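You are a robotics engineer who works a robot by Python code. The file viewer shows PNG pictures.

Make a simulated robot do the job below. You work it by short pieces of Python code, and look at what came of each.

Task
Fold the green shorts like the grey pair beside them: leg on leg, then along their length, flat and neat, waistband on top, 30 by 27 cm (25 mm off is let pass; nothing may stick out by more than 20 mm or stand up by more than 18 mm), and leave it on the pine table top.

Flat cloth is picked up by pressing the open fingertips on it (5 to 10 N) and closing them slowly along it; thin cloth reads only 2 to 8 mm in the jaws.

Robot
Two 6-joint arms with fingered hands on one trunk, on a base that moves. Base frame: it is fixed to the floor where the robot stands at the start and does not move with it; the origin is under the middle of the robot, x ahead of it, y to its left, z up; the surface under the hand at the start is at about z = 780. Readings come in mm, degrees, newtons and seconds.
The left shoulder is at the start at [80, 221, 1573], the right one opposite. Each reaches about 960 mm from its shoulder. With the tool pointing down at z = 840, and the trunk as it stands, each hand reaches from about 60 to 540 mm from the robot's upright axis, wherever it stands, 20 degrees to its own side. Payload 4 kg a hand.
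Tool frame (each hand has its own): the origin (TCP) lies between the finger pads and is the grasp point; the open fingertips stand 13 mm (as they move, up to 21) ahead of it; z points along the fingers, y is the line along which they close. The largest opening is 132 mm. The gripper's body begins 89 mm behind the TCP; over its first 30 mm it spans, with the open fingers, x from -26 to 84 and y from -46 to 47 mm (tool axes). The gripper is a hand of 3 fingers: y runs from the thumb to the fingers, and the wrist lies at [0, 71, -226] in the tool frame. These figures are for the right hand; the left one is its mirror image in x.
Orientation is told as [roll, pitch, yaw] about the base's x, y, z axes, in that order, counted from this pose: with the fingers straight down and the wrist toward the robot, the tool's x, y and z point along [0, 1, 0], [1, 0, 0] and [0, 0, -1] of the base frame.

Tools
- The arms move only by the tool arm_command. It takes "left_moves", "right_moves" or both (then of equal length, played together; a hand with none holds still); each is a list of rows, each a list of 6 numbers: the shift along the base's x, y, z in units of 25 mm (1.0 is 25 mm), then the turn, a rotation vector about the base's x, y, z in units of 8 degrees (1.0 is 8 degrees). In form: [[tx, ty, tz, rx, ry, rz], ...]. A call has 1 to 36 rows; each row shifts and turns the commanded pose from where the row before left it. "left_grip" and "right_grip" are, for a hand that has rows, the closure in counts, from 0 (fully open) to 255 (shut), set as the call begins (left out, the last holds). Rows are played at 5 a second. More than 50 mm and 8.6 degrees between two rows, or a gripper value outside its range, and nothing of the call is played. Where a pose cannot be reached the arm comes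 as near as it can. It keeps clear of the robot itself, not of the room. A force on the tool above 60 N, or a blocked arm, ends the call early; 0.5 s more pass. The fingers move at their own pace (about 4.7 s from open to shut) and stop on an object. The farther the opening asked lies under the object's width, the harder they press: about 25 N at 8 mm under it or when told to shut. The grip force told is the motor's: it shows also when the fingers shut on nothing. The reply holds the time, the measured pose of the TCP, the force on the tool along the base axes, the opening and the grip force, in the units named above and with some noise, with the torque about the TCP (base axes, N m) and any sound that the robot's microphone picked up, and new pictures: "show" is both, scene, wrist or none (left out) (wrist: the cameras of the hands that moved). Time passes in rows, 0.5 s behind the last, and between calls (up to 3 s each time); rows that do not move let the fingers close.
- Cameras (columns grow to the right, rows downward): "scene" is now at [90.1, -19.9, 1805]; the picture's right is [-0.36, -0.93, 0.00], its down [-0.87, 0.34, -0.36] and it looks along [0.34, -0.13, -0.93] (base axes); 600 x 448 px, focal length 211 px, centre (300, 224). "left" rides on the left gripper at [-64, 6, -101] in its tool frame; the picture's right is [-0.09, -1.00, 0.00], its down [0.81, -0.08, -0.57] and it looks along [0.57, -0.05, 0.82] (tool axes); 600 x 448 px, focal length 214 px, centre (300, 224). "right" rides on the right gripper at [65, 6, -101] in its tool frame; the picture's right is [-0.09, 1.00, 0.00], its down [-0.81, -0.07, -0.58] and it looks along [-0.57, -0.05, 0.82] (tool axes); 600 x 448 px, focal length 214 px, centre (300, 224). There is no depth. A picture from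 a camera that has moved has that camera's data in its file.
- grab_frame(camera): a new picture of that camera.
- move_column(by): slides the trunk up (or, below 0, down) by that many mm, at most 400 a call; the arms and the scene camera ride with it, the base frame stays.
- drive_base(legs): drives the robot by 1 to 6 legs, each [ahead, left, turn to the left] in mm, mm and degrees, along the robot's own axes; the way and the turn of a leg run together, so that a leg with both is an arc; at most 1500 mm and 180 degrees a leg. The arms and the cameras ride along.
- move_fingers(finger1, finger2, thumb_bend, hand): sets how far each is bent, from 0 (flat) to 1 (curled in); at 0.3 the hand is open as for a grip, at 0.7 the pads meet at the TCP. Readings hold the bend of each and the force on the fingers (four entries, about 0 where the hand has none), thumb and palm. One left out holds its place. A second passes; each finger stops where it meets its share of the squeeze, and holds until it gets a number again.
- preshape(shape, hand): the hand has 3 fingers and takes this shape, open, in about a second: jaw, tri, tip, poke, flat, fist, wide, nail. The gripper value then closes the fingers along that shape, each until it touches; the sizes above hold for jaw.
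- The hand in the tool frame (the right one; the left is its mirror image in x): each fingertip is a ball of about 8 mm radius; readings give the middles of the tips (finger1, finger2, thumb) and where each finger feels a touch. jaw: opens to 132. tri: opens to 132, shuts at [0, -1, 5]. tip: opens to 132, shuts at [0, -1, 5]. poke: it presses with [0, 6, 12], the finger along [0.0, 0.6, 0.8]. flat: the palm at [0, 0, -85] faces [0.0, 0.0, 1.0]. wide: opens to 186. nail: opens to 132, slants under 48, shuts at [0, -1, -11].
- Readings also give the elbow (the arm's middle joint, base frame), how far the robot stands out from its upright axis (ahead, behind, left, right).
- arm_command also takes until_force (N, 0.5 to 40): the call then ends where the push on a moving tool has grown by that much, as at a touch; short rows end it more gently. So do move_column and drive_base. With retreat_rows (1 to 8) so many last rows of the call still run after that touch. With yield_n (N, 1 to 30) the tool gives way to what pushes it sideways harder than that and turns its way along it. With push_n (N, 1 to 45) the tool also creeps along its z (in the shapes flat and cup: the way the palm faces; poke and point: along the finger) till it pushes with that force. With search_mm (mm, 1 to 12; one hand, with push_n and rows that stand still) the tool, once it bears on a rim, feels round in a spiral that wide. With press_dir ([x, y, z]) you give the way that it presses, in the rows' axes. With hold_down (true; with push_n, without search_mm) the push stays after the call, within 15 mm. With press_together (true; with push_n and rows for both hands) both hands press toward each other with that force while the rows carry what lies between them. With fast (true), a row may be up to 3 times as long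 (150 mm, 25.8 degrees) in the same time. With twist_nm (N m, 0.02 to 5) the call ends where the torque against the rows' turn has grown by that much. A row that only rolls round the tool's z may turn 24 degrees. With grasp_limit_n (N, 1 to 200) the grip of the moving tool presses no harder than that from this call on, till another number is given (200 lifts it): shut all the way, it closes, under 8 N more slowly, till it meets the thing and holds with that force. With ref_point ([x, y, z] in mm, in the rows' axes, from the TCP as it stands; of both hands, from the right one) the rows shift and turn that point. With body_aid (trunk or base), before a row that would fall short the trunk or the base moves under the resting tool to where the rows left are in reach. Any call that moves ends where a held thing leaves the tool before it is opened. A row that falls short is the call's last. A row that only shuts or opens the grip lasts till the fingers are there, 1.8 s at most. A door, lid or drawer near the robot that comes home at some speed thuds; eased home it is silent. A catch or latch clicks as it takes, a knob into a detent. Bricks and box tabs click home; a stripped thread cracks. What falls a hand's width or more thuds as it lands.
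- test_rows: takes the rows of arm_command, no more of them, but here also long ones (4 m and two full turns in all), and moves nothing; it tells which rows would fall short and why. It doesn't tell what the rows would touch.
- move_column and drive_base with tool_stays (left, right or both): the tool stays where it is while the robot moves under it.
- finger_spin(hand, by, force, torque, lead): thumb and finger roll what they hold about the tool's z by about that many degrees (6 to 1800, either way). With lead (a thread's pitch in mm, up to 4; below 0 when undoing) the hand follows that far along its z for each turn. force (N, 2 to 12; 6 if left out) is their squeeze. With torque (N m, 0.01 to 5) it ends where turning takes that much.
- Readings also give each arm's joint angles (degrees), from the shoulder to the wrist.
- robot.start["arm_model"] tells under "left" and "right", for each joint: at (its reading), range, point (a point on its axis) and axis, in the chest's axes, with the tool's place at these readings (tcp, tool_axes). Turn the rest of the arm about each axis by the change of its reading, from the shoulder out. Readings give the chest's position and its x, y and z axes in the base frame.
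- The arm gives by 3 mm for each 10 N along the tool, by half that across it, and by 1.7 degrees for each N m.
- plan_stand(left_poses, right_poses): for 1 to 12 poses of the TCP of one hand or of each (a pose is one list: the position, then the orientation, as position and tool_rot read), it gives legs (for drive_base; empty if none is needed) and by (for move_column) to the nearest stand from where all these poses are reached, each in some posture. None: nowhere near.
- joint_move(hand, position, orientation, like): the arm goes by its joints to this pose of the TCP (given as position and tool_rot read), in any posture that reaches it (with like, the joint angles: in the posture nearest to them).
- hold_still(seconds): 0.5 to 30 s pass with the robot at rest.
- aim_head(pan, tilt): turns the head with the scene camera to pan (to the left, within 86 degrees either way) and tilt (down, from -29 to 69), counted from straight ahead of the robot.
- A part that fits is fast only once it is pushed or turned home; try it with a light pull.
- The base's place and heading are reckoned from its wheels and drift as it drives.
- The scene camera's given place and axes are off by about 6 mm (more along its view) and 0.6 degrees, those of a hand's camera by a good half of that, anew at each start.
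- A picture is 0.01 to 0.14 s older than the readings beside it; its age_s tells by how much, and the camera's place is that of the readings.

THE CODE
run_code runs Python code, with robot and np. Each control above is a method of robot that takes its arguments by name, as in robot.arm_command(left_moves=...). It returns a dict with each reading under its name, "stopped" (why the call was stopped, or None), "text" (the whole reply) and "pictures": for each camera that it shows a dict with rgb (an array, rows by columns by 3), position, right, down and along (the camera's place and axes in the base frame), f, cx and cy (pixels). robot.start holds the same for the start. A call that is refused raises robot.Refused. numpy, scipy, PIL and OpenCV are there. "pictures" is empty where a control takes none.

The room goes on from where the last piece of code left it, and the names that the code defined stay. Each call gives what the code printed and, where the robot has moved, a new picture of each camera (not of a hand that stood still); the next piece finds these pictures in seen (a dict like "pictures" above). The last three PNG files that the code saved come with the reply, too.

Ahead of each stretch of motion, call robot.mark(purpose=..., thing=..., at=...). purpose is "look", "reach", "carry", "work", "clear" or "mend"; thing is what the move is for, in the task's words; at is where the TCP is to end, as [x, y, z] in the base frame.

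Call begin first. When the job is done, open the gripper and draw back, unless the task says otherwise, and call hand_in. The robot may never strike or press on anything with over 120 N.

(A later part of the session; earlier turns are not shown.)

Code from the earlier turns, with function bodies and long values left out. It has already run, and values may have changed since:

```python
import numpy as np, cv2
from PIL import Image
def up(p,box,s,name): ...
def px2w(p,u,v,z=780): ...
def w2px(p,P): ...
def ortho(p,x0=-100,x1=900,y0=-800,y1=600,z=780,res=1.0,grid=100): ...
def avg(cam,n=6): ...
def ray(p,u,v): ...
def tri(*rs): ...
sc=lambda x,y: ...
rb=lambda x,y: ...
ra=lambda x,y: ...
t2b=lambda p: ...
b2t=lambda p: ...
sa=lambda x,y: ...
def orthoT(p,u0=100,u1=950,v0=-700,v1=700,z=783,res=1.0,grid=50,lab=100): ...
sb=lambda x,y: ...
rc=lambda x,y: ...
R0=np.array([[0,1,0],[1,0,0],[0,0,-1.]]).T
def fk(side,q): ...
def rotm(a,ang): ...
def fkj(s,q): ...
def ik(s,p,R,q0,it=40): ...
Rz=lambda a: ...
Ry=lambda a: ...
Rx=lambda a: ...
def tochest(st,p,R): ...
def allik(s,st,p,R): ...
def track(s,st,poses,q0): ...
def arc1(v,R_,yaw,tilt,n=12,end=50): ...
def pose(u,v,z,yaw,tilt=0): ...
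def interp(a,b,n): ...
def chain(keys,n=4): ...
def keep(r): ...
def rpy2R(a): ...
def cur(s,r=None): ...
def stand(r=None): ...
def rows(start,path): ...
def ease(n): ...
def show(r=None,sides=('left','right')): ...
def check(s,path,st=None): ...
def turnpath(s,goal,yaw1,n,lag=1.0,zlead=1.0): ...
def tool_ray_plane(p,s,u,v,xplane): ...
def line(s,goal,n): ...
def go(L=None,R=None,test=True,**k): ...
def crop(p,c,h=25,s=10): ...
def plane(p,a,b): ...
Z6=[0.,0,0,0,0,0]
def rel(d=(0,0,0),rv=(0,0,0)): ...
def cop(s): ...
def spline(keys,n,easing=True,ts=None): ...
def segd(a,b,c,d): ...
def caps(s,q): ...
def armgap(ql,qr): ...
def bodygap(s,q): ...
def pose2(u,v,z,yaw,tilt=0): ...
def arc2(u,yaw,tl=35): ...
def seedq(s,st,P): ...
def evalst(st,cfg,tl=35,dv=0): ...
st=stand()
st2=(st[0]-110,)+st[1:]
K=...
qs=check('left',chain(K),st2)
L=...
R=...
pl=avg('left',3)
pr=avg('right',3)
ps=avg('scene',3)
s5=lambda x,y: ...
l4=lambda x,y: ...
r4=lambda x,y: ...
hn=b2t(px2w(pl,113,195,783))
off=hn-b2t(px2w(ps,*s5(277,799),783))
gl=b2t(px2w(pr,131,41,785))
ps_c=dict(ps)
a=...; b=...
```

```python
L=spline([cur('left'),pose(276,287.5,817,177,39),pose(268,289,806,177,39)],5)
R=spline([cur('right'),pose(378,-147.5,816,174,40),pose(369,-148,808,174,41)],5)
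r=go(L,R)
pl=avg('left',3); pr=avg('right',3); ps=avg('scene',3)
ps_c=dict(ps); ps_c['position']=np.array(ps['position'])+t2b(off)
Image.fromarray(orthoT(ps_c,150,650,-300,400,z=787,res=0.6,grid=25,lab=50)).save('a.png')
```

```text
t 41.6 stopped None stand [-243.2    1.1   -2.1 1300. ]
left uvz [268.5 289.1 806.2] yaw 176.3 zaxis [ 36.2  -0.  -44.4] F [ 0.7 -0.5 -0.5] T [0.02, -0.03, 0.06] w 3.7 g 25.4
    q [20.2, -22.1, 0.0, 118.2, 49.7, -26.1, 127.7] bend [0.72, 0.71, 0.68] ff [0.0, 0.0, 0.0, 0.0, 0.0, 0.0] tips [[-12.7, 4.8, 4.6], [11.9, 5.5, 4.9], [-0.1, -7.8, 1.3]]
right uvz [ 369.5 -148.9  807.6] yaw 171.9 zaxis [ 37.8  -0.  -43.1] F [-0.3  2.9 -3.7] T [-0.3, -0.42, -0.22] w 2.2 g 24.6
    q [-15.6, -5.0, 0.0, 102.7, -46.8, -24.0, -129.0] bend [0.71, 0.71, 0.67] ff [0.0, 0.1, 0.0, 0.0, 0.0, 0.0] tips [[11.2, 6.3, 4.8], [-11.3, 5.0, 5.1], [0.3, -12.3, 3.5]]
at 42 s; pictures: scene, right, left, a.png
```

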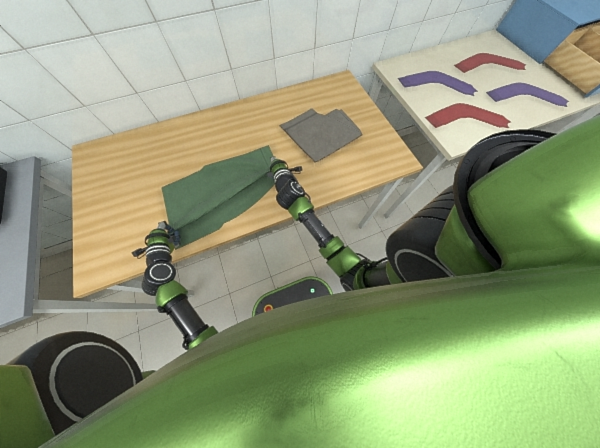

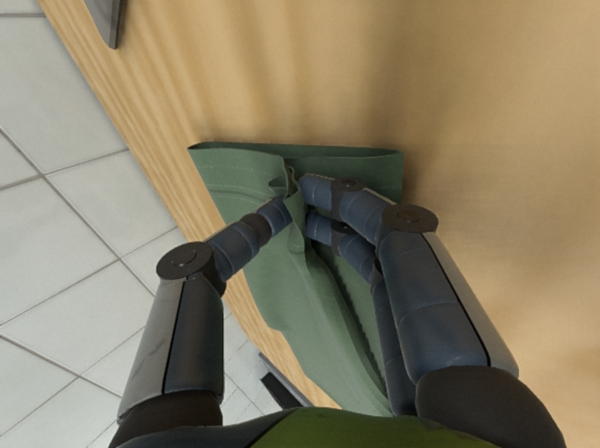

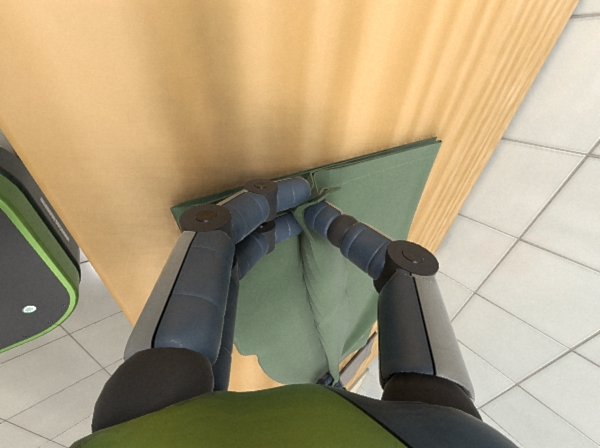

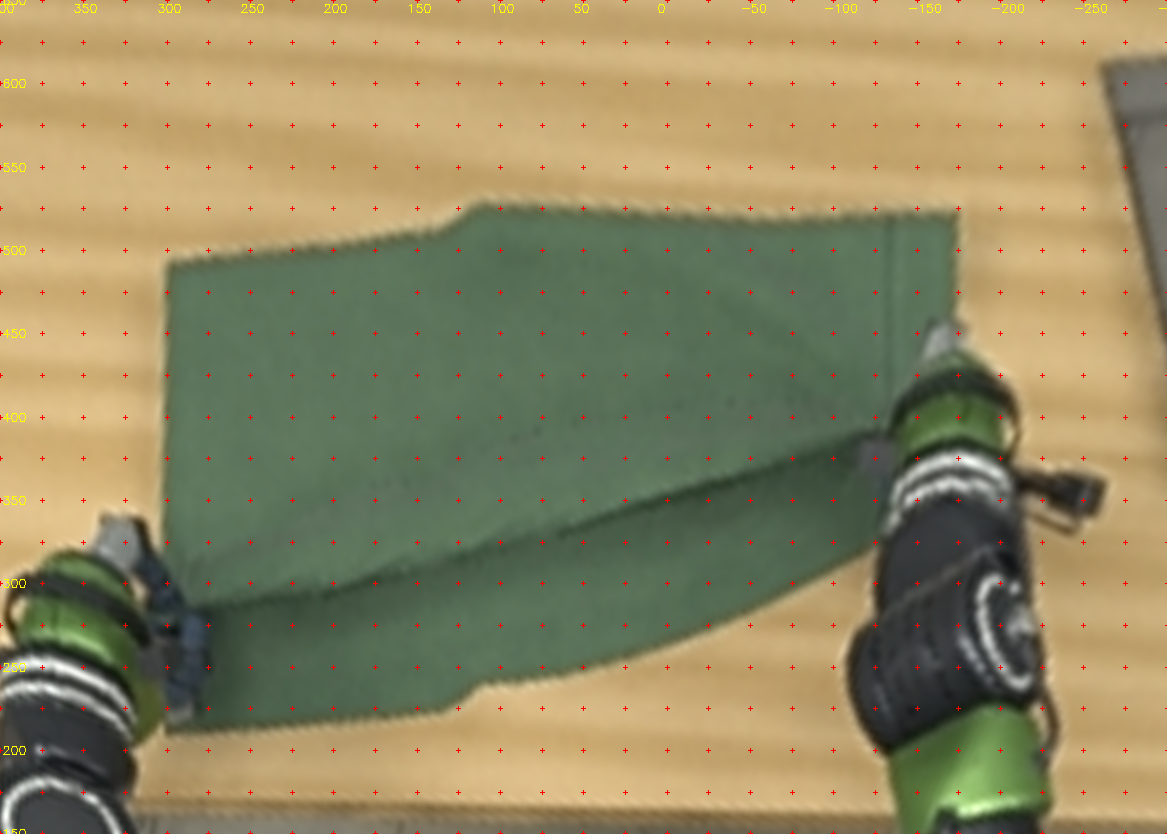

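```python
robot.mark(purpose='work',thing='green shorts: let go and smooth out the side edge',at=t2b([190,270,806]).tolist())
L=line('left',pose(266,287,807,175,0),8); R=line('right',pose(366,-147,811,172,0),8)
check('left',L);check('right',R)
r=go(L,R,left_grip=165,right_grip=165)
pl=avg('left',3); pr=avg('right',3); ps=avg('scene',3)
ps_c=dict(ps); ps_c['position']=np.array(ps['position'])+t2b(off)
Image.fromarray(orthoT(ps_c,150,650,-300,400,z=787,res=0.6,grid=25,lab=50)).save('a.png')
```

```text
left err 0.0 at [] min [ 14.1 -20.3 114.7  11.1 -76.  136.4] max [ 19.6  -0.4 120.2  40.8 -29.7 164.1] step 8.7
right err 0.0 at [] min [ -15.3   -3.3   93.3  -38.6  -72.3 -162. ] max [ -12.5   16.9  103.3  -12.3  -27.9 -137.1] step 8.1
t 43.7 stopped None stand [-241.9    1.3   -2.1 1300. ]
left uvz [265.  287.  806.6] yaw 174.9 zaxis [ -0.   -0.3 -57.3] F [-1.  -0.7  0.1] T [0.05, -0.18, 0.04] w 46.6 g 0.0
    q [14.3, -1.1, 0.0, 115.9, 11.5, -76.2, 164.0] bend [0.56, 0.56, 0.56] ff [0.1, 0.0, 0.1, 0.1, 0.0, 0.0] tips [[-11.6, 31.1, 6.9], [10.9, 32.4, 5.2], [0.0, -31.5, 3.5]]
right uvz [ 366.1 -146.7  811.4] yaw 172.2 zaxis [ -0.2   0.2 -57.3] F [-0.1  0.5 -0.2] T [-0.1, 0.01, -0.01] w 46.6 g 0.1
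    q [-12.4, 16.4, 0.0, 94.7, -11.8, -72.9, -162.4] bend [0.56, 0.56, 0.56] ff [0.0, 0.1, 0.0, 0.0, 0.0, 0.0] tips [[12.0, 31.5, 4.6], [-10.9, 30.8, 4.5], [0.0, -31.7, 3.9]]
at 44 s; pictures: scene, right, left, a.png
```

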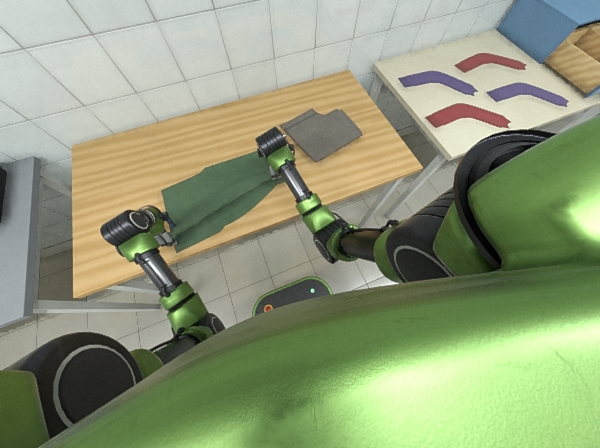

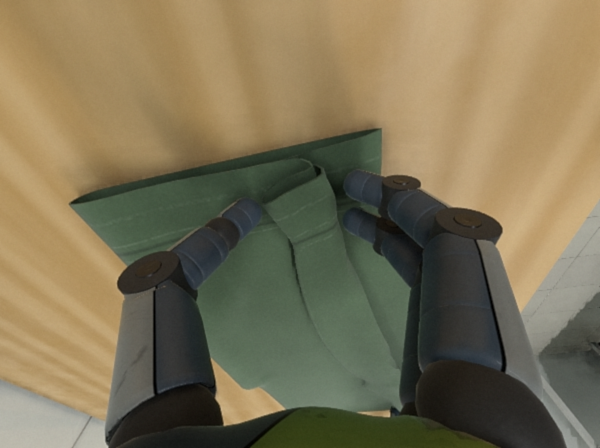

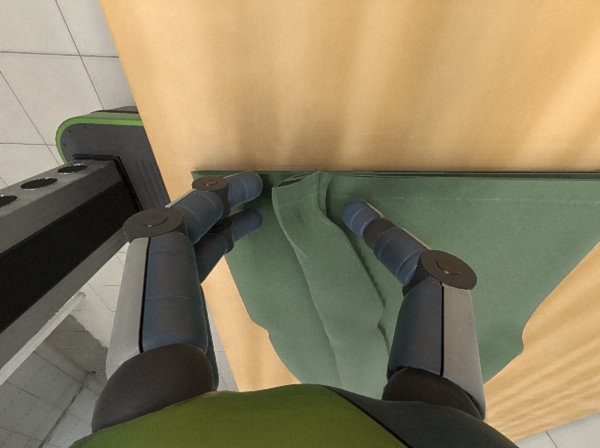

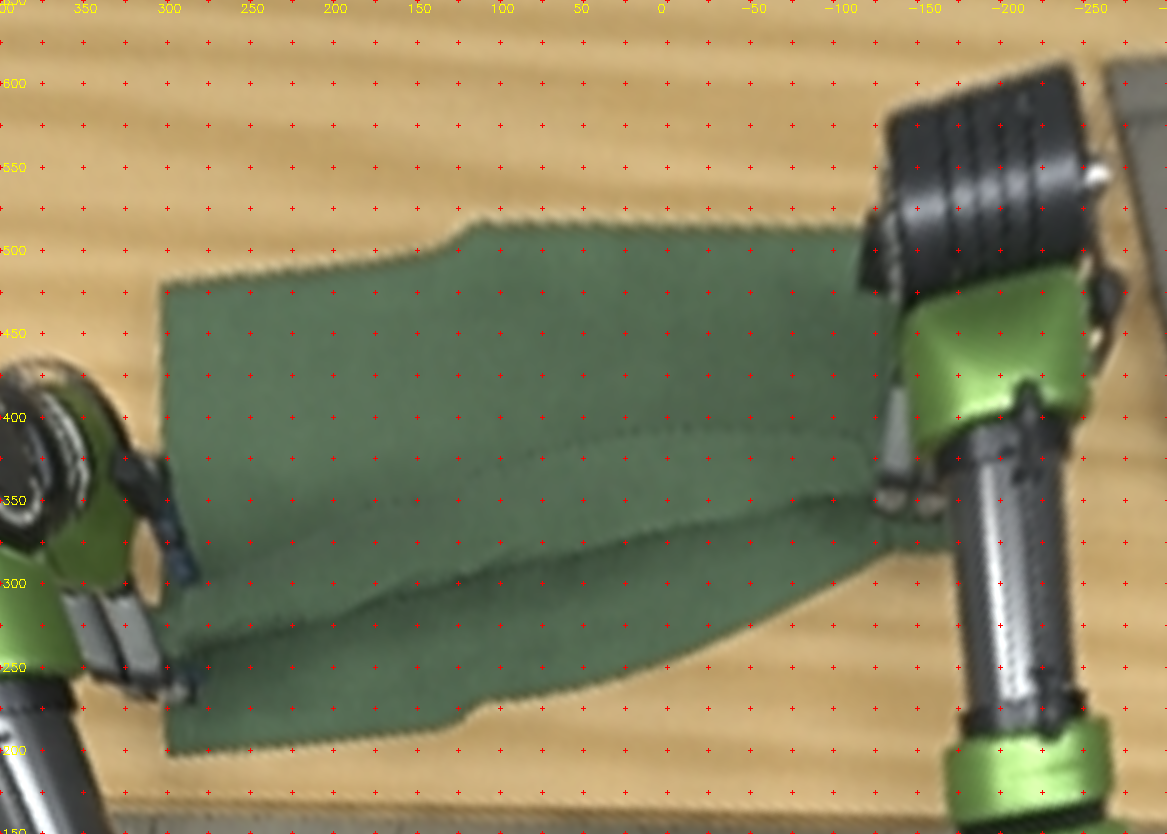

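```python
up(pl,(180,140,440,400),5,'b.png'); up(pr,(200,110,460,410),4,'c.png')
a=orthoT(pl,160,460,100,340,z=792,res=0.35,grid=25,lab=50); b=orthoT(pr,210,510,-220,20,z=795,res=0.35,grid=25,lab=50)
Image.fromarray(np.hstack([a,b])).save('a.png')
```

```text
at 44 s; pictures: b.png, c.png, a.png
```

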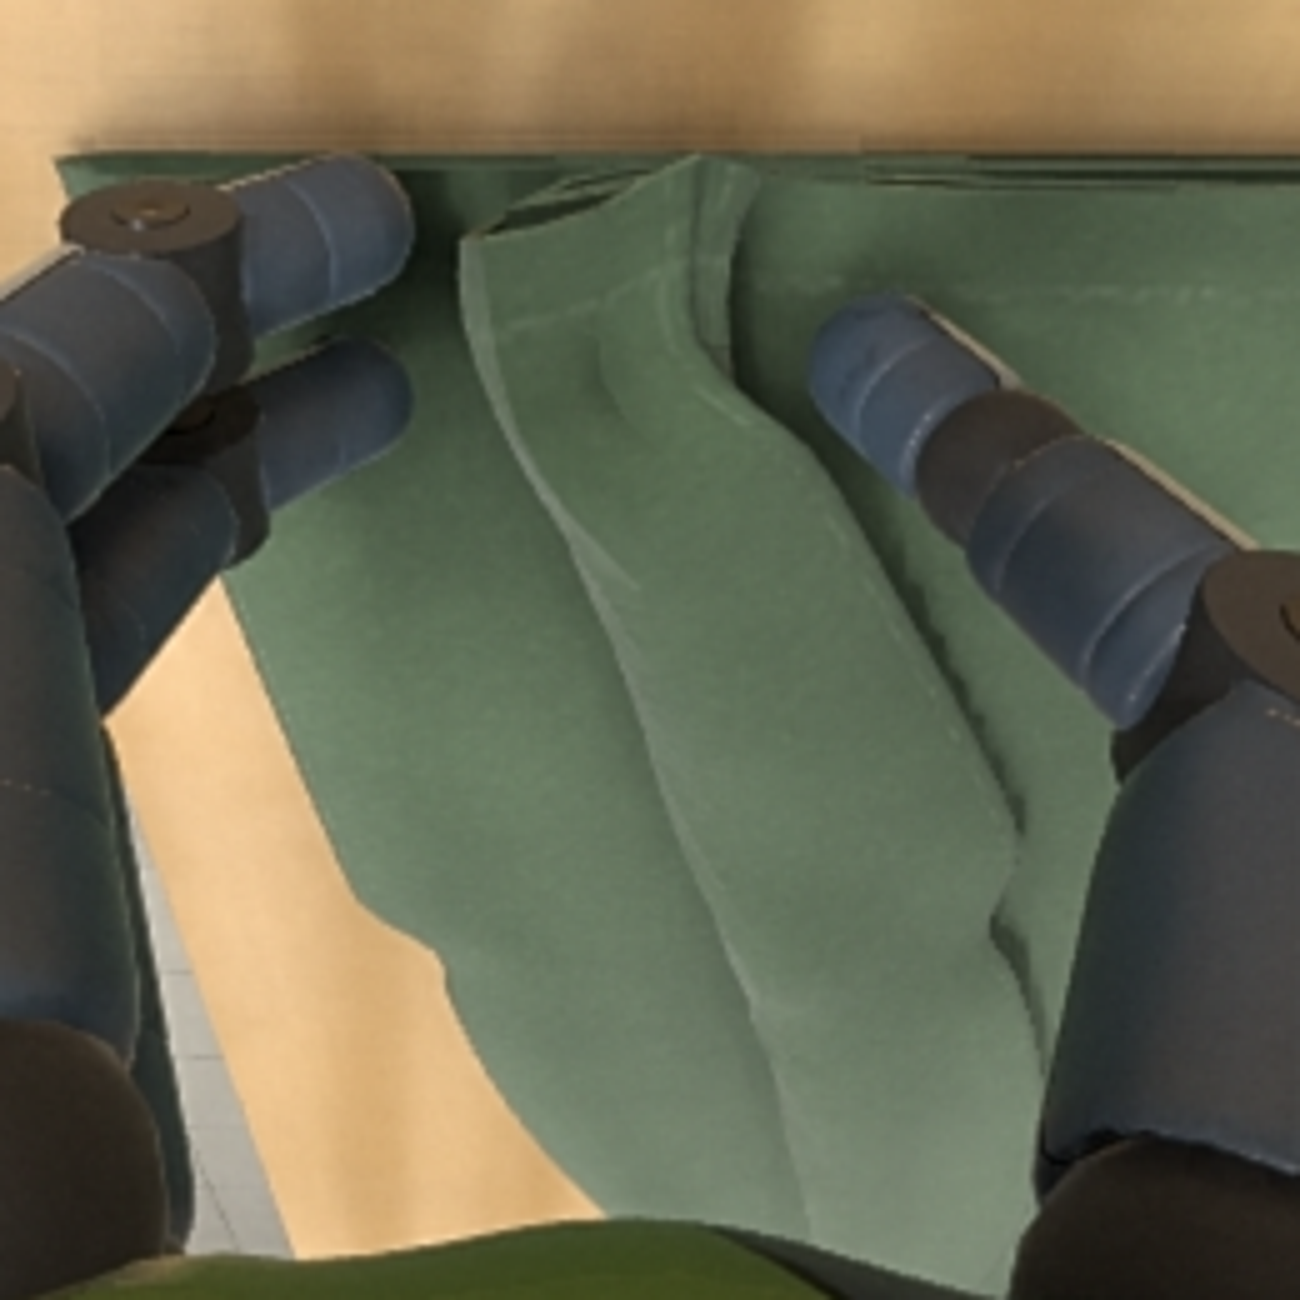

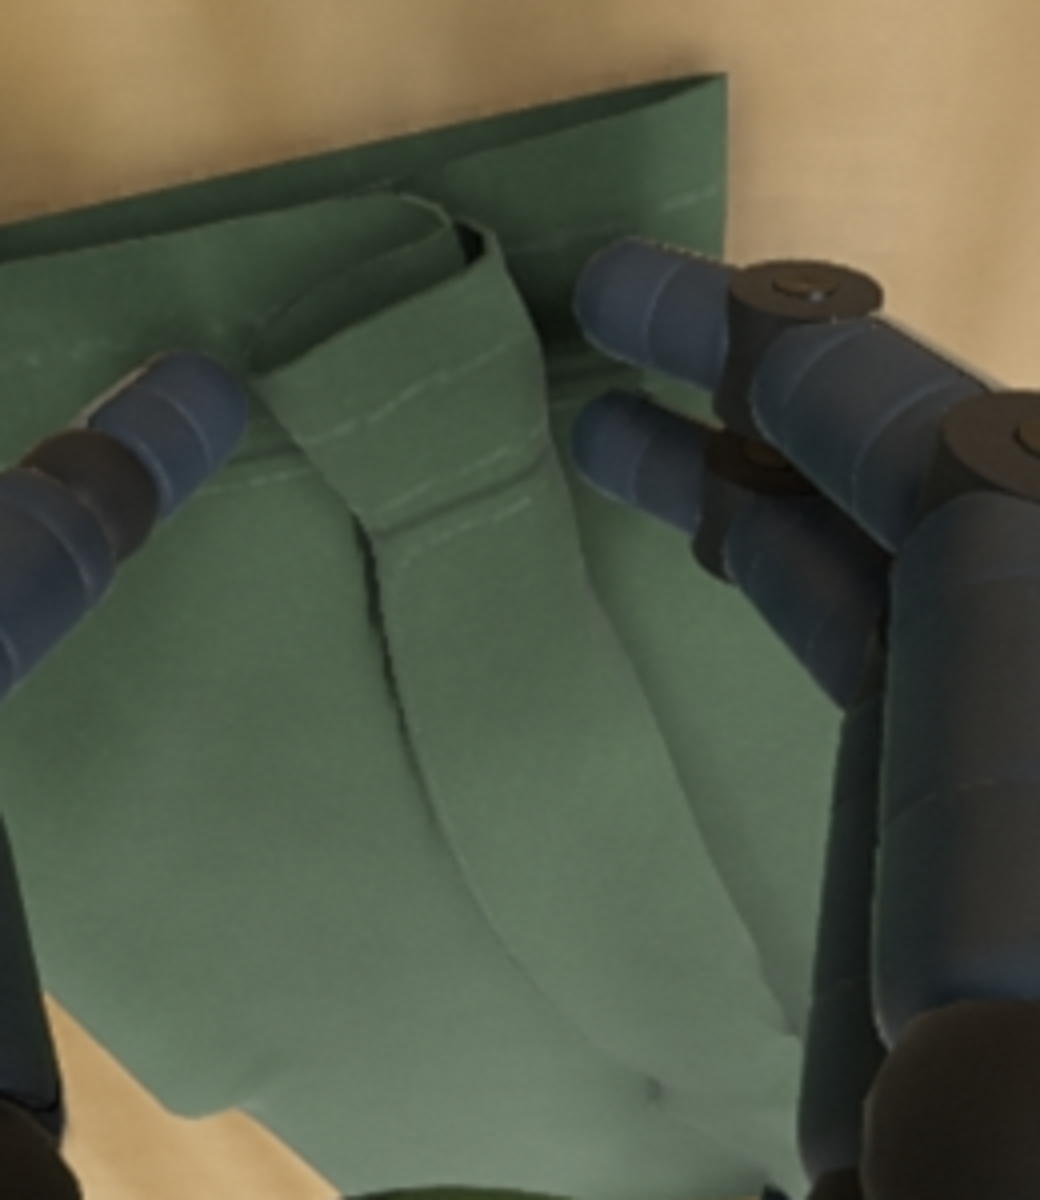

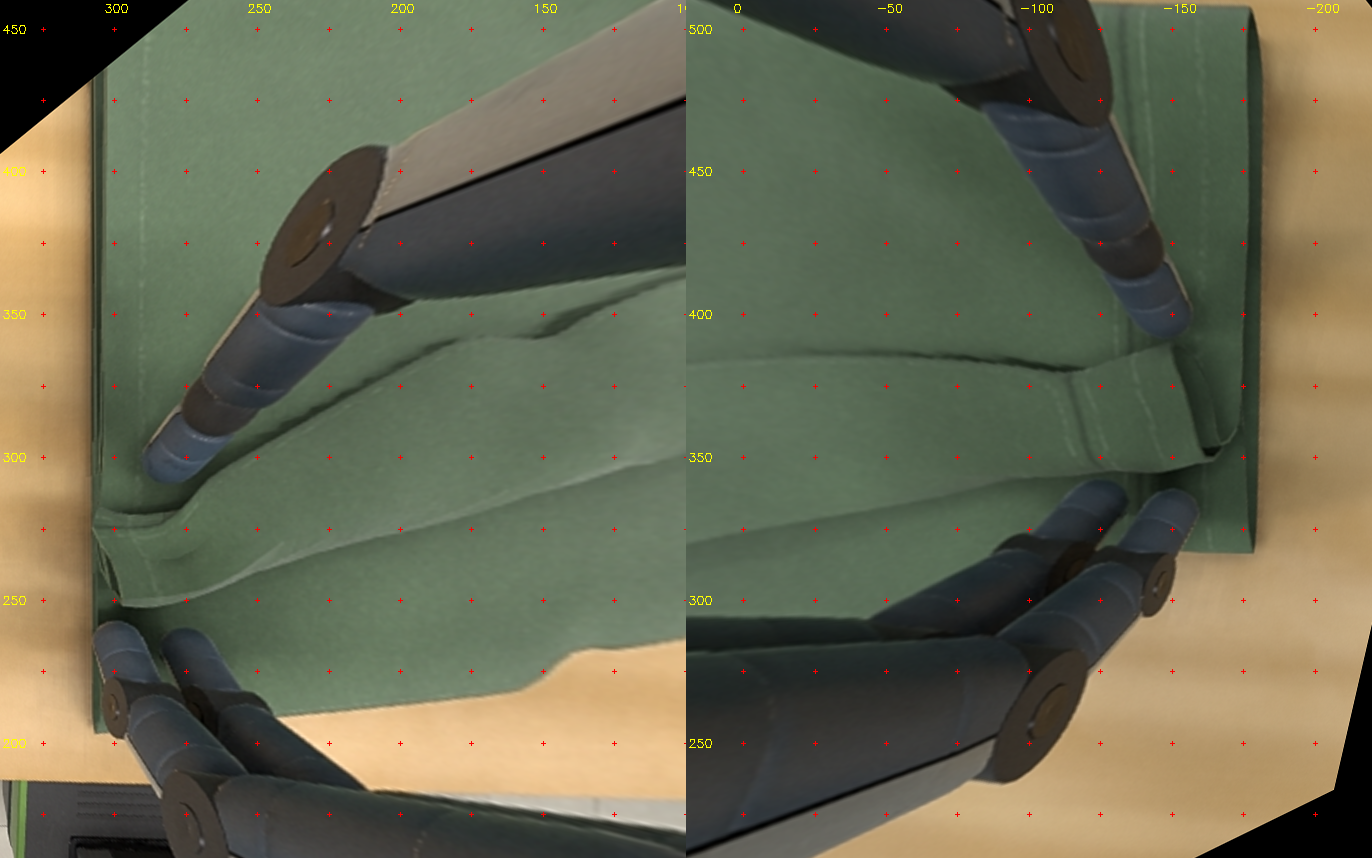

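```python
def spread_path(thumb,yaw,w0=13,w1=132,lift=1.5,z=None,rate=5.62):
    # thumb ball centre stays at `thumb`; fingers open along yaw and skim `lift` mm over the thumb's level
    out=[]; ws=list(np.arange(w0,w1,rate))+[w1]
    for w in ws:
        s=w+17; th=np.degrees((1.3+lift)/s)+0.4*w/132
        R=Rz(yaw)@Ry(-th)@R0
        out.append((np.array(thumb,float)-R@np.array([0,-(w/2+9),3.8]),R))
    return out
for s,th,yaws in (('left',(366,218,796),(166,169,172)),('right',(426,-4,796),(184,187,190))):
    for y in yaws:
        P=spread_path(th,y); print(y,P[0][0].round(),P[-1][0].round(),(P[0][1]@[0,15,5]+P[0][0]).round(1),(P[-1][1]@[0,74,5]+P[-1][0]).round(1)); check(s,interp(cur(s),P[0],4)+P)
```

```text
166 [351. 222. 801.] [293. 236. 802.] [336.4 225.4 797.7] [221.4 254.  798.6]
left err 0.0 at [] min [  4.    2.8  96.5   9.2 -77.4 162.2] max [ 11.3  14.1 111.   12.  -75.8 165. ] step 5.3
169 [351. 221. 801.] [292. 232. 802.] [336.1 223.8 797.7] [219.8 246.4 798.6]
left err 0.0 at [] min [  3.6   2.8  96.6   7.3 -77.1 165.5] max [ 11.2  14.  111.   10.1 -75.3 168. ] step 5.2
172 [351. 220. 801.] [292. 228. 802.] [335.8 222.2 797.7] [218.5 238.7 798.6]
left err 0.0 at [] min [  3.2   2.7  96.8   5.3 -76.8 166.3] max [ 11.   13.9 111.1   9.5 -74.9 171.3] step 5.2
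184 [411.  -5. 801.] [351.  -9. 802.] [395.6  -6.1 797.7] [277.4 -14.4 798.6]
right err 0.0 at [] min [ -26.5   20.1   67.9  -13.2  -72.1 -161.8] max [ -15.6   32.7   88.5  -10.8  -67.7 -159.4] step 8.0
187 [411.  -6. 801.] [352. -13. 802.] [395.7  -7.7 797.7] [278.1 -22.2 798.6]
right err 0.0 at [] min [ -25.8   20.1   68.2  -11.3  -72.  -164.6] max [ -15.5   32.5   88.6   -8.8  -67.2 -162.6] step 7.9
190 [411.  -7. 801.] [352. -17. 802.] [396.   -9.3 797.7] [279.3 -29.9 798.6]
right err 0.0 at [] min [ -25.    20.    68.5  -10.8  -71.9 -168.1] max [ -15.4   32.4   88.6   -6.8  -66.8 -163.5] step 7.8
at 44 s; pictures: none, as the robot has not moved
```

```python
robot.mark(purpose='mend',thing='green shorts: spread out the folded-back side edge',at=t2b([351,218,801]).tolist())
SL=spread_path((366,215,796),170); SR=spread_path((427,-4,796),189)
def above(P,h): return (P[0]+np.array([0,0,h]),P[1])
L=spline([cur('left'),pose(268,286,828,175,0),pose(305,255,840,172,-2),above(SL[0],30)],8,ts=[0,.22,.6,1])
R=spline([cur('right'),pose(368,-145,834,172,0),pose(388,-75,843,180,-2),above(SR[0],30)],8,ts=[0,.22,.6,1])
r=go(L,R)
r=go(line('left',above(SL[0],7),5),line('right',above(SR[0],7),5),left_grip=230,right_grip=230)
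pl=avg('left',3); pr=avg('right',3); ps=avg('scene',3)
a=orthoT(pl,160,460,80,320,z=790,res=0.35,grid=25,lab=50); b=orthoT(pr,210,510,-120,120,z=790,res=0.35,grid=25,lab=50)
Image.fromarray(np.hstack([a,b])).save('a.png')
```

```text
t 45.9 stopped None stand [-240.9    1.6   -2.1 1300. ]
left uvz [351.7 217.8 831.9] yaw 170.1 zaxis [ -5.4   1.2 -57. ] F [-1.  -0.6  0.1] T [0.05, -0.17, 0.01] w 46.6 g 0.0
    q [2.8, 15.0, 0.0, 101.3, 5.7, -82.1, 170.2] bend [0.56, 0.56, 0.56] ff [0.0, 0.0, 0.0, 0.1, 0.0, 0.1] tips [[-11.6, 31.1, 6.9], [10.9, 32.4, 5.2], [0.0, -31.5, 3.5]]
right uvz [411.8  -5.8 830.7] yaw -171.1 zaxis [ -5.2  -1.1 -57.1] F [ 0.  -0.7 -0.1] T [0.11, -0.05, 0.01] w 46.9 g 0.1
    q [-23.6, 32.5, 0.0, 73.8, -7.7, -72.3, -167.4] bend [0.56, 0.56, 0.56] ff [0.0, 0.1, 0.0, 0.0, 0.0, 0.1] tips [[12.0, 31.5, 4.6], [-10.9, 30.8, 4.5], [0.0, -31.7, 3.9]]
t 47.5 stopped None stand [-240.9    1.6   -2.1 1300. ]
left uvz [351.5 217.3 808. ] yaw 169.5 zaxis [ -5.6   0.8 -57. ] F [-0.7 -0.7  1. ] T [0.06, -0.14, 0.03] w 13.2 g 0.0
    q [3.1, 14.0, 0.0, 98.5, 6.7, -78.6, 169.3] bend [0.67, 0.66, 0.66] ff [0.0, 0.1, 0.0, 0.0, 0.0, 0.0] tips [[-12.0, 13.4, 4.6], [12.5, 13.5, 5.1], [-0.6, -14.7, 3.4]]
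right uvz [411.9  -7.  808.6] yaw -171.2 zaxis [ -5.2  -1.  -57.1] F [ 0.  -0.1  0.8] T [0.01, 0.02, 0.02] w 12.5 g 0.1
    q [-23.5, 31.9, 0.0, 71.1, -7.8, -69.0, -167.0] bend [0.66, 0.67, 0.66] ff [0.1, 0.1, 0.0, 0.0, 0.0, 0.0] tips [[12.4, 14.0, 5.6], [-11.9, 14.2, 5.1], [0.2, -15.1, 3.4]]
at 48 s; pictures: scene, right, left, a.png
```

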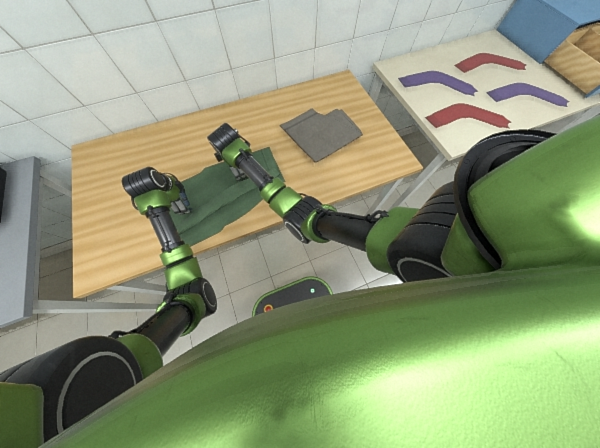

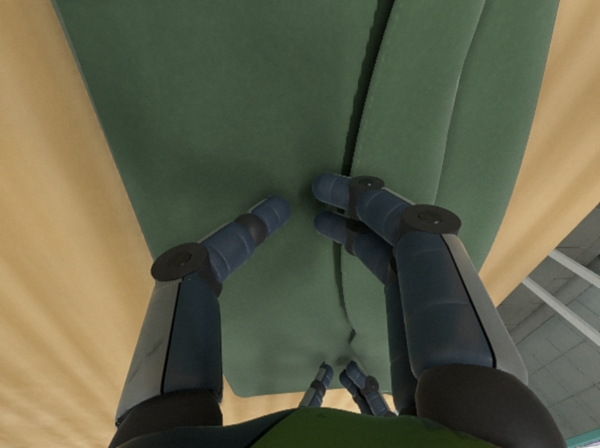

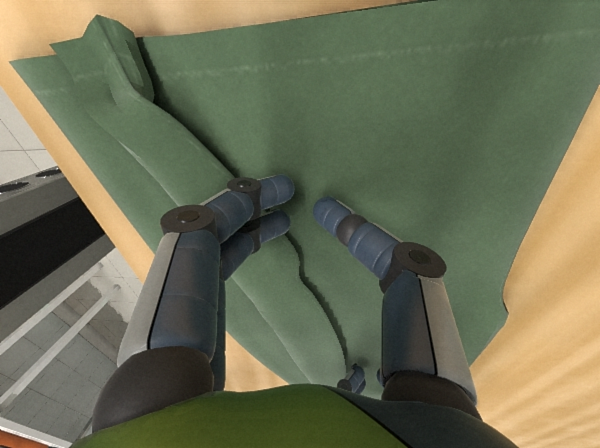

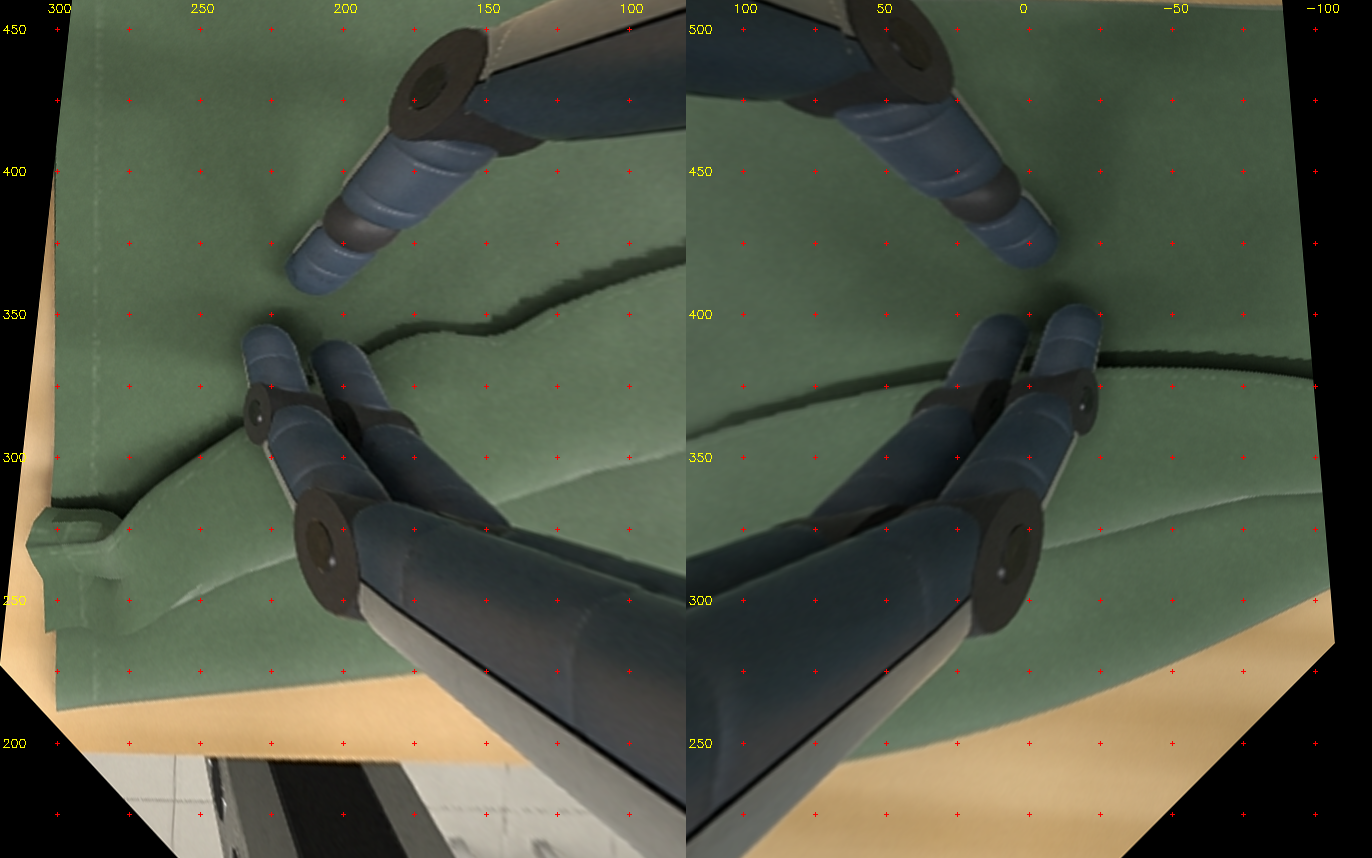

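```python
r=keep(robot.arm_command(left_moves=[rel((4,0,-3)),rel((1,0,-3))]+[Z6]*5,right_moves=[rel((0,0,-3))]*2+[Z6]*5,push_n=4.5)); show()
T0={'left':np.array([0.06,-0.14,0.03]),'right':np.array([0.01,0.02,0.02])}; cop('left'); cop('right')
```

```text
t 49.4 stopped None stand [-241.8    1.5   -2.1 1300.1]
left uvz [356.1 217.6 798.6] yaw 169.5 zaxis [ -5.2   0.9 -57.1] F [-1.2  0.2  5.4] T [-0.03, -0.22, 0.02] w 13.0 g 0.1
    q [3.1, 14.2, 0.0, 96.5, 6.7, -76.5, 169.1] bend [0.66, 0.66, 0.66] ff [0.0, 0.0, 0.0, 0.0, 0.1, 0.0] tips [[-12.0, 13.4, 4.6], [12.6, 14.2, 4.7], [-0.6, -14.7, 3.4]]
right uvz [411.4  -7.3 799.7] yaw -171.2 zaxis [ -5.1  -1.  -57.1] F [ 0.1 -0.5  3.4] T [0.06, -0.09, 0.02] w 13.4 g 0.0
    q [-23.5, 31.6, 0.0, 69.9, -7.9, -67.5, -166.8] bend [0.66, 0.66, 0.66] ff [0.0, 0.0, 0.0, 0.0, 0.0, 0.0] tips [[12.4, 14.0, 5.6], [-11.9, 14.2, 5.1], [-0.6, -15.6, 4.3]]
left centre of pressure u,v 19 -11
right centre of pressure u,v 26 24
at 49 s; pictures: scene, right, left
```

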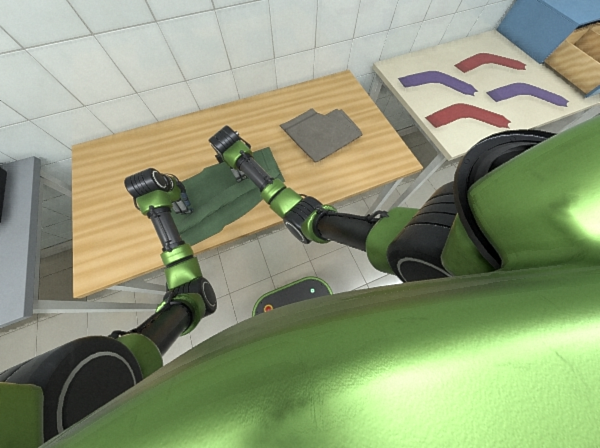

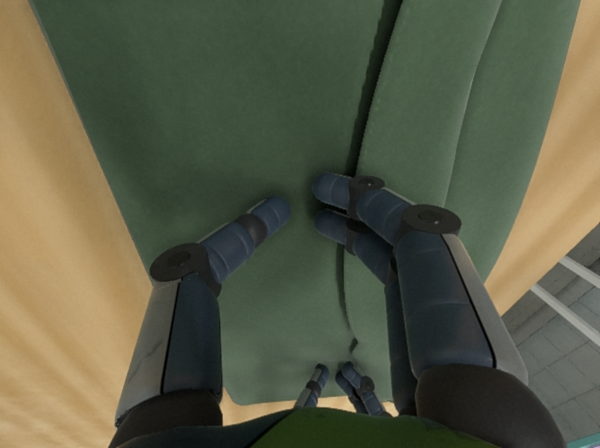

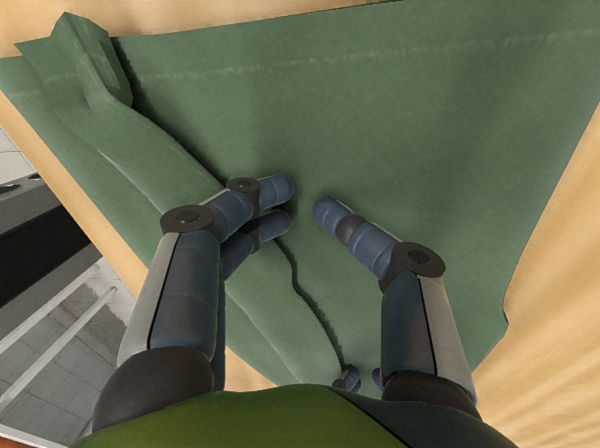

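```python
def spread(sides,yaws,w0,w1,push=4.5,lift=1.5,extra=1):
    a={}
    for s,y in zip(sides,yaws):
        P=spread_path((0,0,0),y,w0,w1,lift); a[s+'_moves']=rows(P[0],P[1:])+[Z6]*extra; a[s+'_grip']=int(round(255*(1-w1/132)))
    r=keep(robot.arm_command(**a,push_n=push)); show(r,sides); return r
r=spread(['left','right'],[170,189],13,75)
```

```text
t 52.4 stopped None stand [-242.     1.4   -2.1 1300. ]
left uvz [326.  222.1 798. ] yaw 169.5 zaxis [ -1.6  -0.  -57.3] F [ 1.6 -2.1  5.4] T [0.0, -0.18, -0.01] w 37.4 g 0.7
    q [4.3, 7.5, 0.0, 104.6, 8.3, -74.5, 168.0] bend [0.61, 0.61, 0.58] ff [0.0, 0.0, 0.1, 0.1, 0.0, 0.1] tips [[-11.7, 22.9, 5.5], [11.8, 23.5, 4.5], [0.2, -28.3, 4.3]]
right uvz [381.7 -11.3 797.6] yaw -171.0 zaxis [ -1.7  -0.3 -57.3] F [1.4 2.4 4. ] T [-0.03, -0.12, 0.0] w 37.4 g 0.8
    q [-24.4, 24.3, 0.0, 80.8, -8.9, -67.6, -166.1] bend [0.62, 0.62, 0.57] ff [0.0, 0.1, 0.1, 0.0, 0.0, 0.0] tips [[12.3, 21.7, 4.3], [-11.9, 21.4, 3.9], [0.4, -30.9, 3.9]]
at 53 s; pictures: scene, right, left
```

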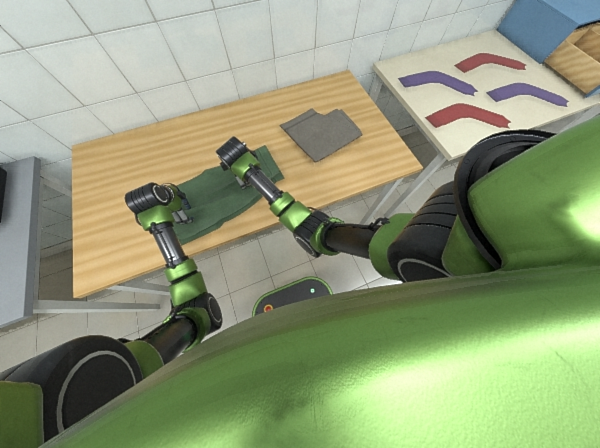

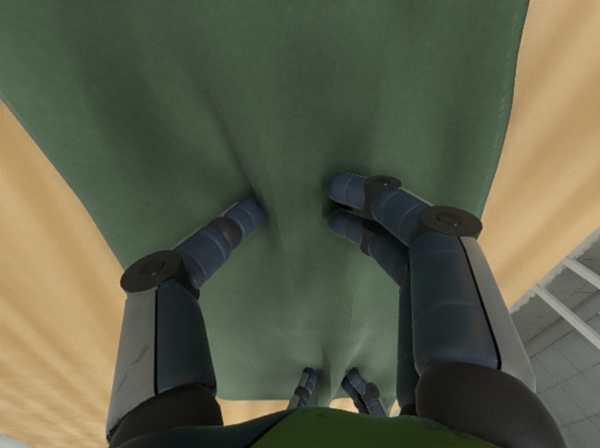

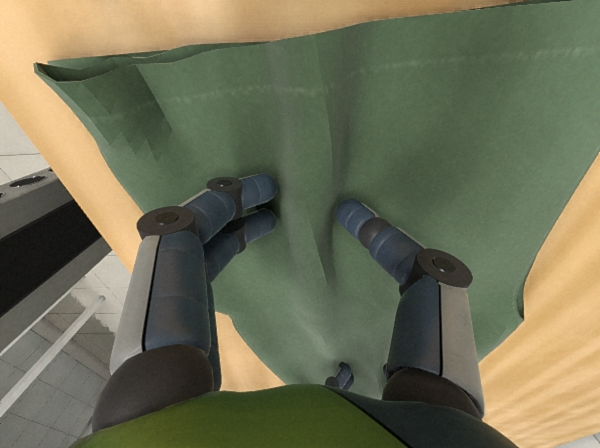

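```python
def look(u0=130,u1=600,v0=-280,v1=420,z=787):
    global pl,pr,ps,ps_c
    pl=avg('left',3); pr=avg('right',3); ps=avg('scene',4)
    ps_c=dict(ps); ps_c['position']=np.array(ps['position'])+t2b(off)
    Image.fromarray(orthoT(ps_c,u0,u1,v0,v1,z=z,res=0.6,grid=25,lab=50)).save('a.png')
look()
up(pl,(0,0,600,448),2,'b.png'); up(pr,(0,0,600,448),2,'c.png')
r=robot.grab_frame(camera='left'); print({k:v for k,v in r.items() if 'width' in k or 'bend' in k})
```

```text
{}
at 59 s; pictures: a.png, b.png, c.png
```

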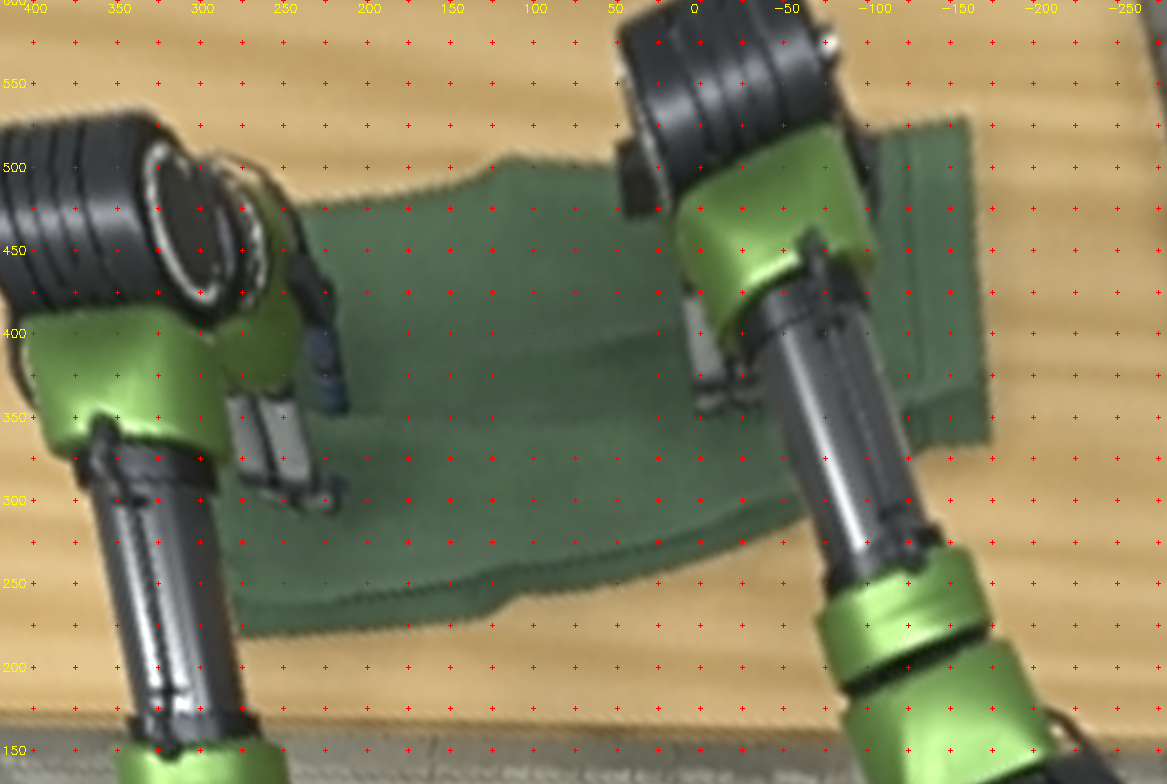

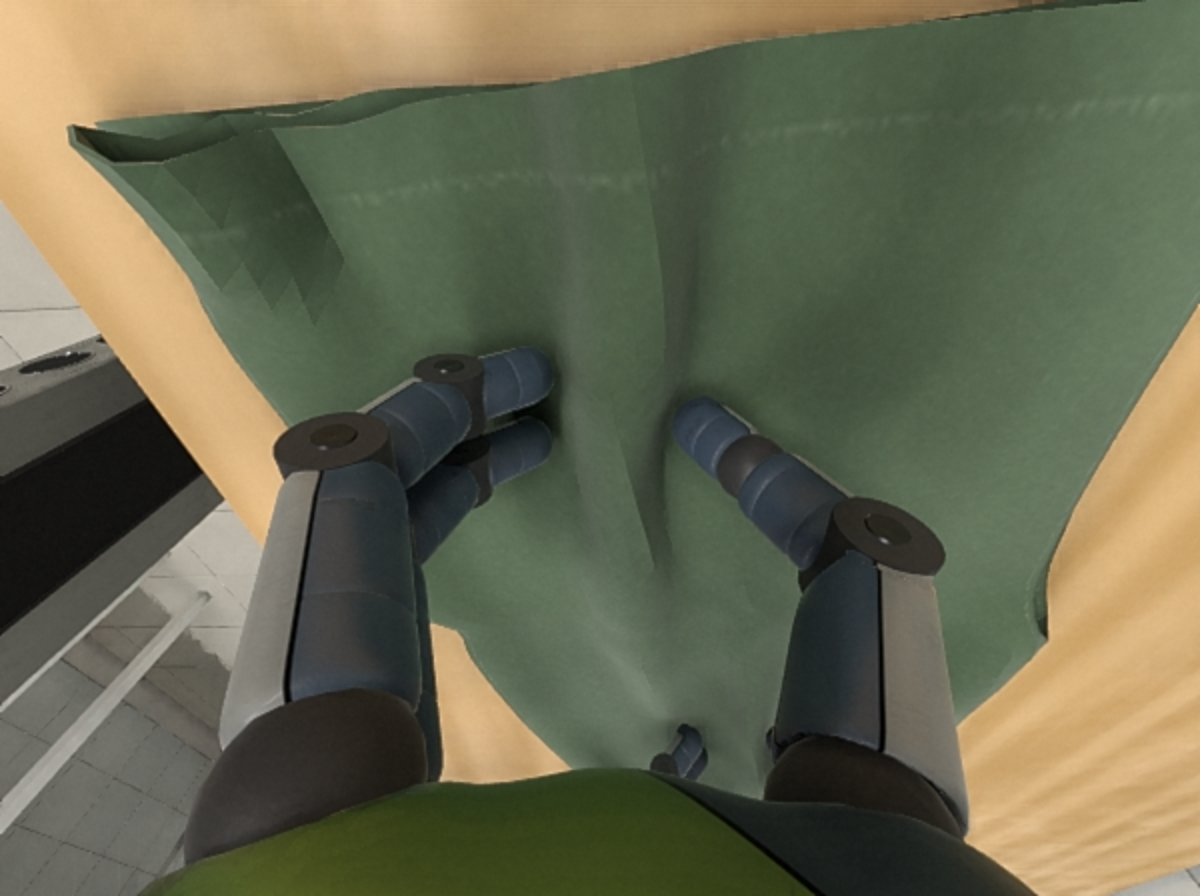

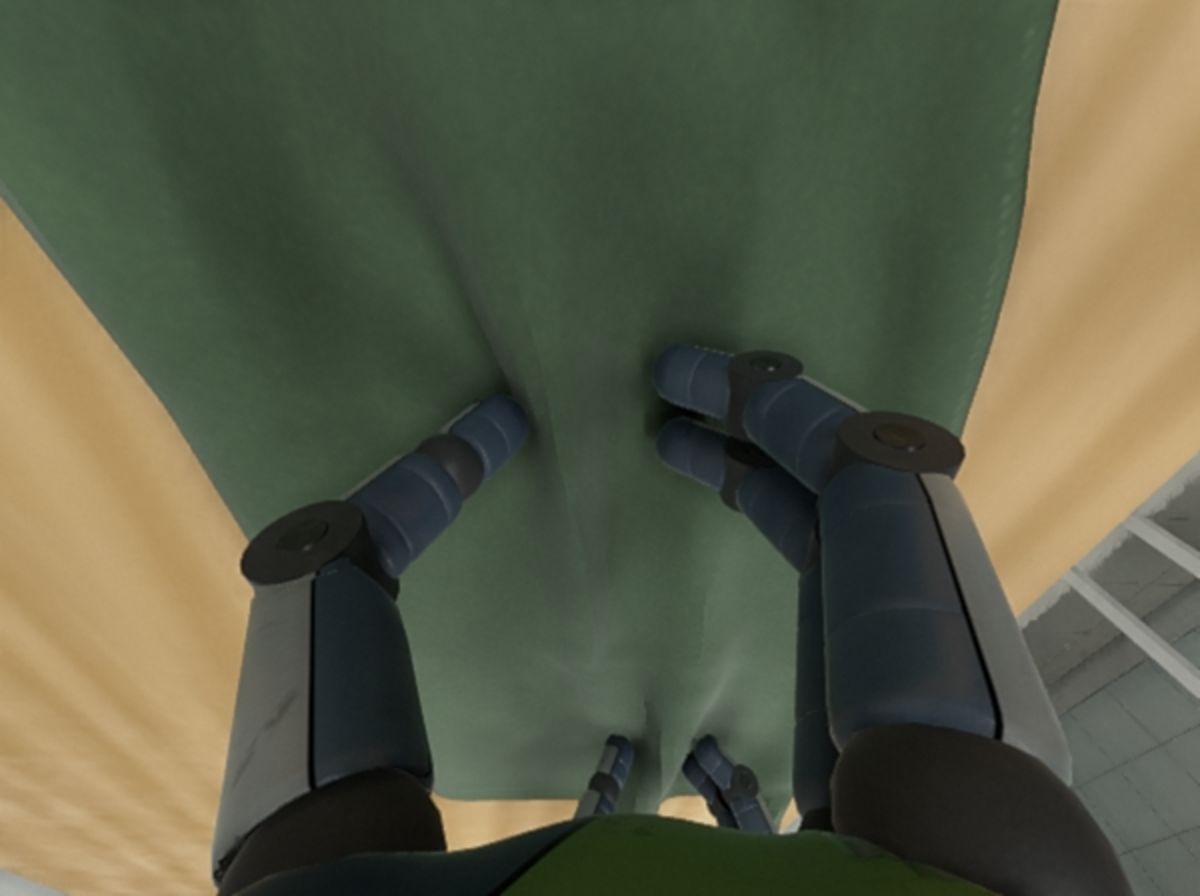

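```python
r=keep(robot.arm_command(left_moves=[rel((0,0,.4))]*4+[Z6]*2,right_moves=[rel((0,0,.3))]*4+[Z6]*2,left_grip=105,right_grip=105)); show(); print(r['text'][:1500])
```

```text
t 61.3 stopped None stand [-242.2    1.4   -2.1 1300. ]
left uvz [324.4 222.6 798.1] yaw 169.5 zaxis [ -1.9   0.1 -57.3] F [-1.4 -1.5  2.6] T [0.09, -0.17, 0.01] w 40.5 g 1.1
    q [4.3, 7.5, 0.0, 104.7, 8.2, -74.8, 168.0] bend [0.58, 0.58, 0.59] ff [0.0, 0.0, 0.1, 0.0, 0.1, 0.0] tips [[-12.1, 28.7, 4.5], [11.9, 28.7, 4.0], [0.1, -25.9, 2.9]]
right uvz [380.4 -12.2 798. ] yaw -171.0 zaxis [ -2.   -0.3 -57.3] F [-0.8  0.6  3.5] T [0.0, -0.03, 0.01] w 41.1 g 1.5
    q [-24.4, 24.3, 0.0, 80.9, -8.8, -68.1, -166.2] bend [0.57, 0.57, 0.58] ff [0.0, 0.1, 0.0, 0.0, 0.0, 0.0] tips [[12.7, 30.1, 5.5], [-11.8, 29.8, 4.4], [0.0, -27.6, 3.6]]
time: 61.3
left_position: [376.0, 115.8, 798.1]
left_tool_rot: [0.2, -1.9, 152.2]
left_contact_force: [-1.8, -1.0, 2.6]
left_mean force: [-1.32, -1.25, 2.07]
left_torque: [0.09, -0.17, 0.01]
left_width: 40.5
left_grasp_force: 1.1
left_shape: jaw
left_bend: [0.58, 0.58, 0.59]
left_finger forces: [0.0, 0.0, 0.1, 0.0, 0.1, 0.0]
left_fingertips: [[-12.1, 28.7, 4.5], [11.9, 28.7, 4.0], [0.1, -25.9, 2.9]]
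left_joint angles: [4.3, 7.5, 0.0, 104.7, 8.2, -74.8, 168.0]
left_elbow: [-1.0, 233.0, 933.0]
right_position: [359.4, -125.1, 798.0]
right_tool_rot: [0.0, -2.0, 171.7]
right_contact_force: [-0.6, 0.8, 3.5]
right_mean force: [-0.46, 0.96, 2.39]
right_torque: [0.0, -0.03, 0.01]
right_width: 41.1
right_grasp_force: 1.5
right_shape: jaw
right_bend: [0.57, 0.57, 0.58]
right_finger forces: [0.0, 0.1, 0.0, 0.0, 0.0, 0.0]
right_fingertips: [[12.7, 30.1, 5.5], [-11.8, 29.8, 4.4], [0.0, -27.6, 3.6]]
right_joint angles: [-24.4, 24.3, 0.0, 80.9, -8.8, -68.1, -166.2]
right_elbow: [-44.0, -145.0, 974.0]
left joints allow a turn about the tool's z of: [80.0, 0.0]
right joints allow a turn about the tool's z of: [120.0, 0.0]
trunk travel left (down, up): [-553.0, 287.0]
robot x, y, heading: [-235.7, 76.8, -19.5]
stands out: [700.0, 290.0, 330.0, 320.0]
chest position: [-230.8, 73.6, 1300.0]
chest axes: [[0.9428, -0.3333, -0.0019], [0.3333, 0.9428, -0.0005], [0.002, -0.0002, 1.0]]
head pan, tilt: [-21.4, 68.5]
at 61 s; pictures: scene, right, left
```

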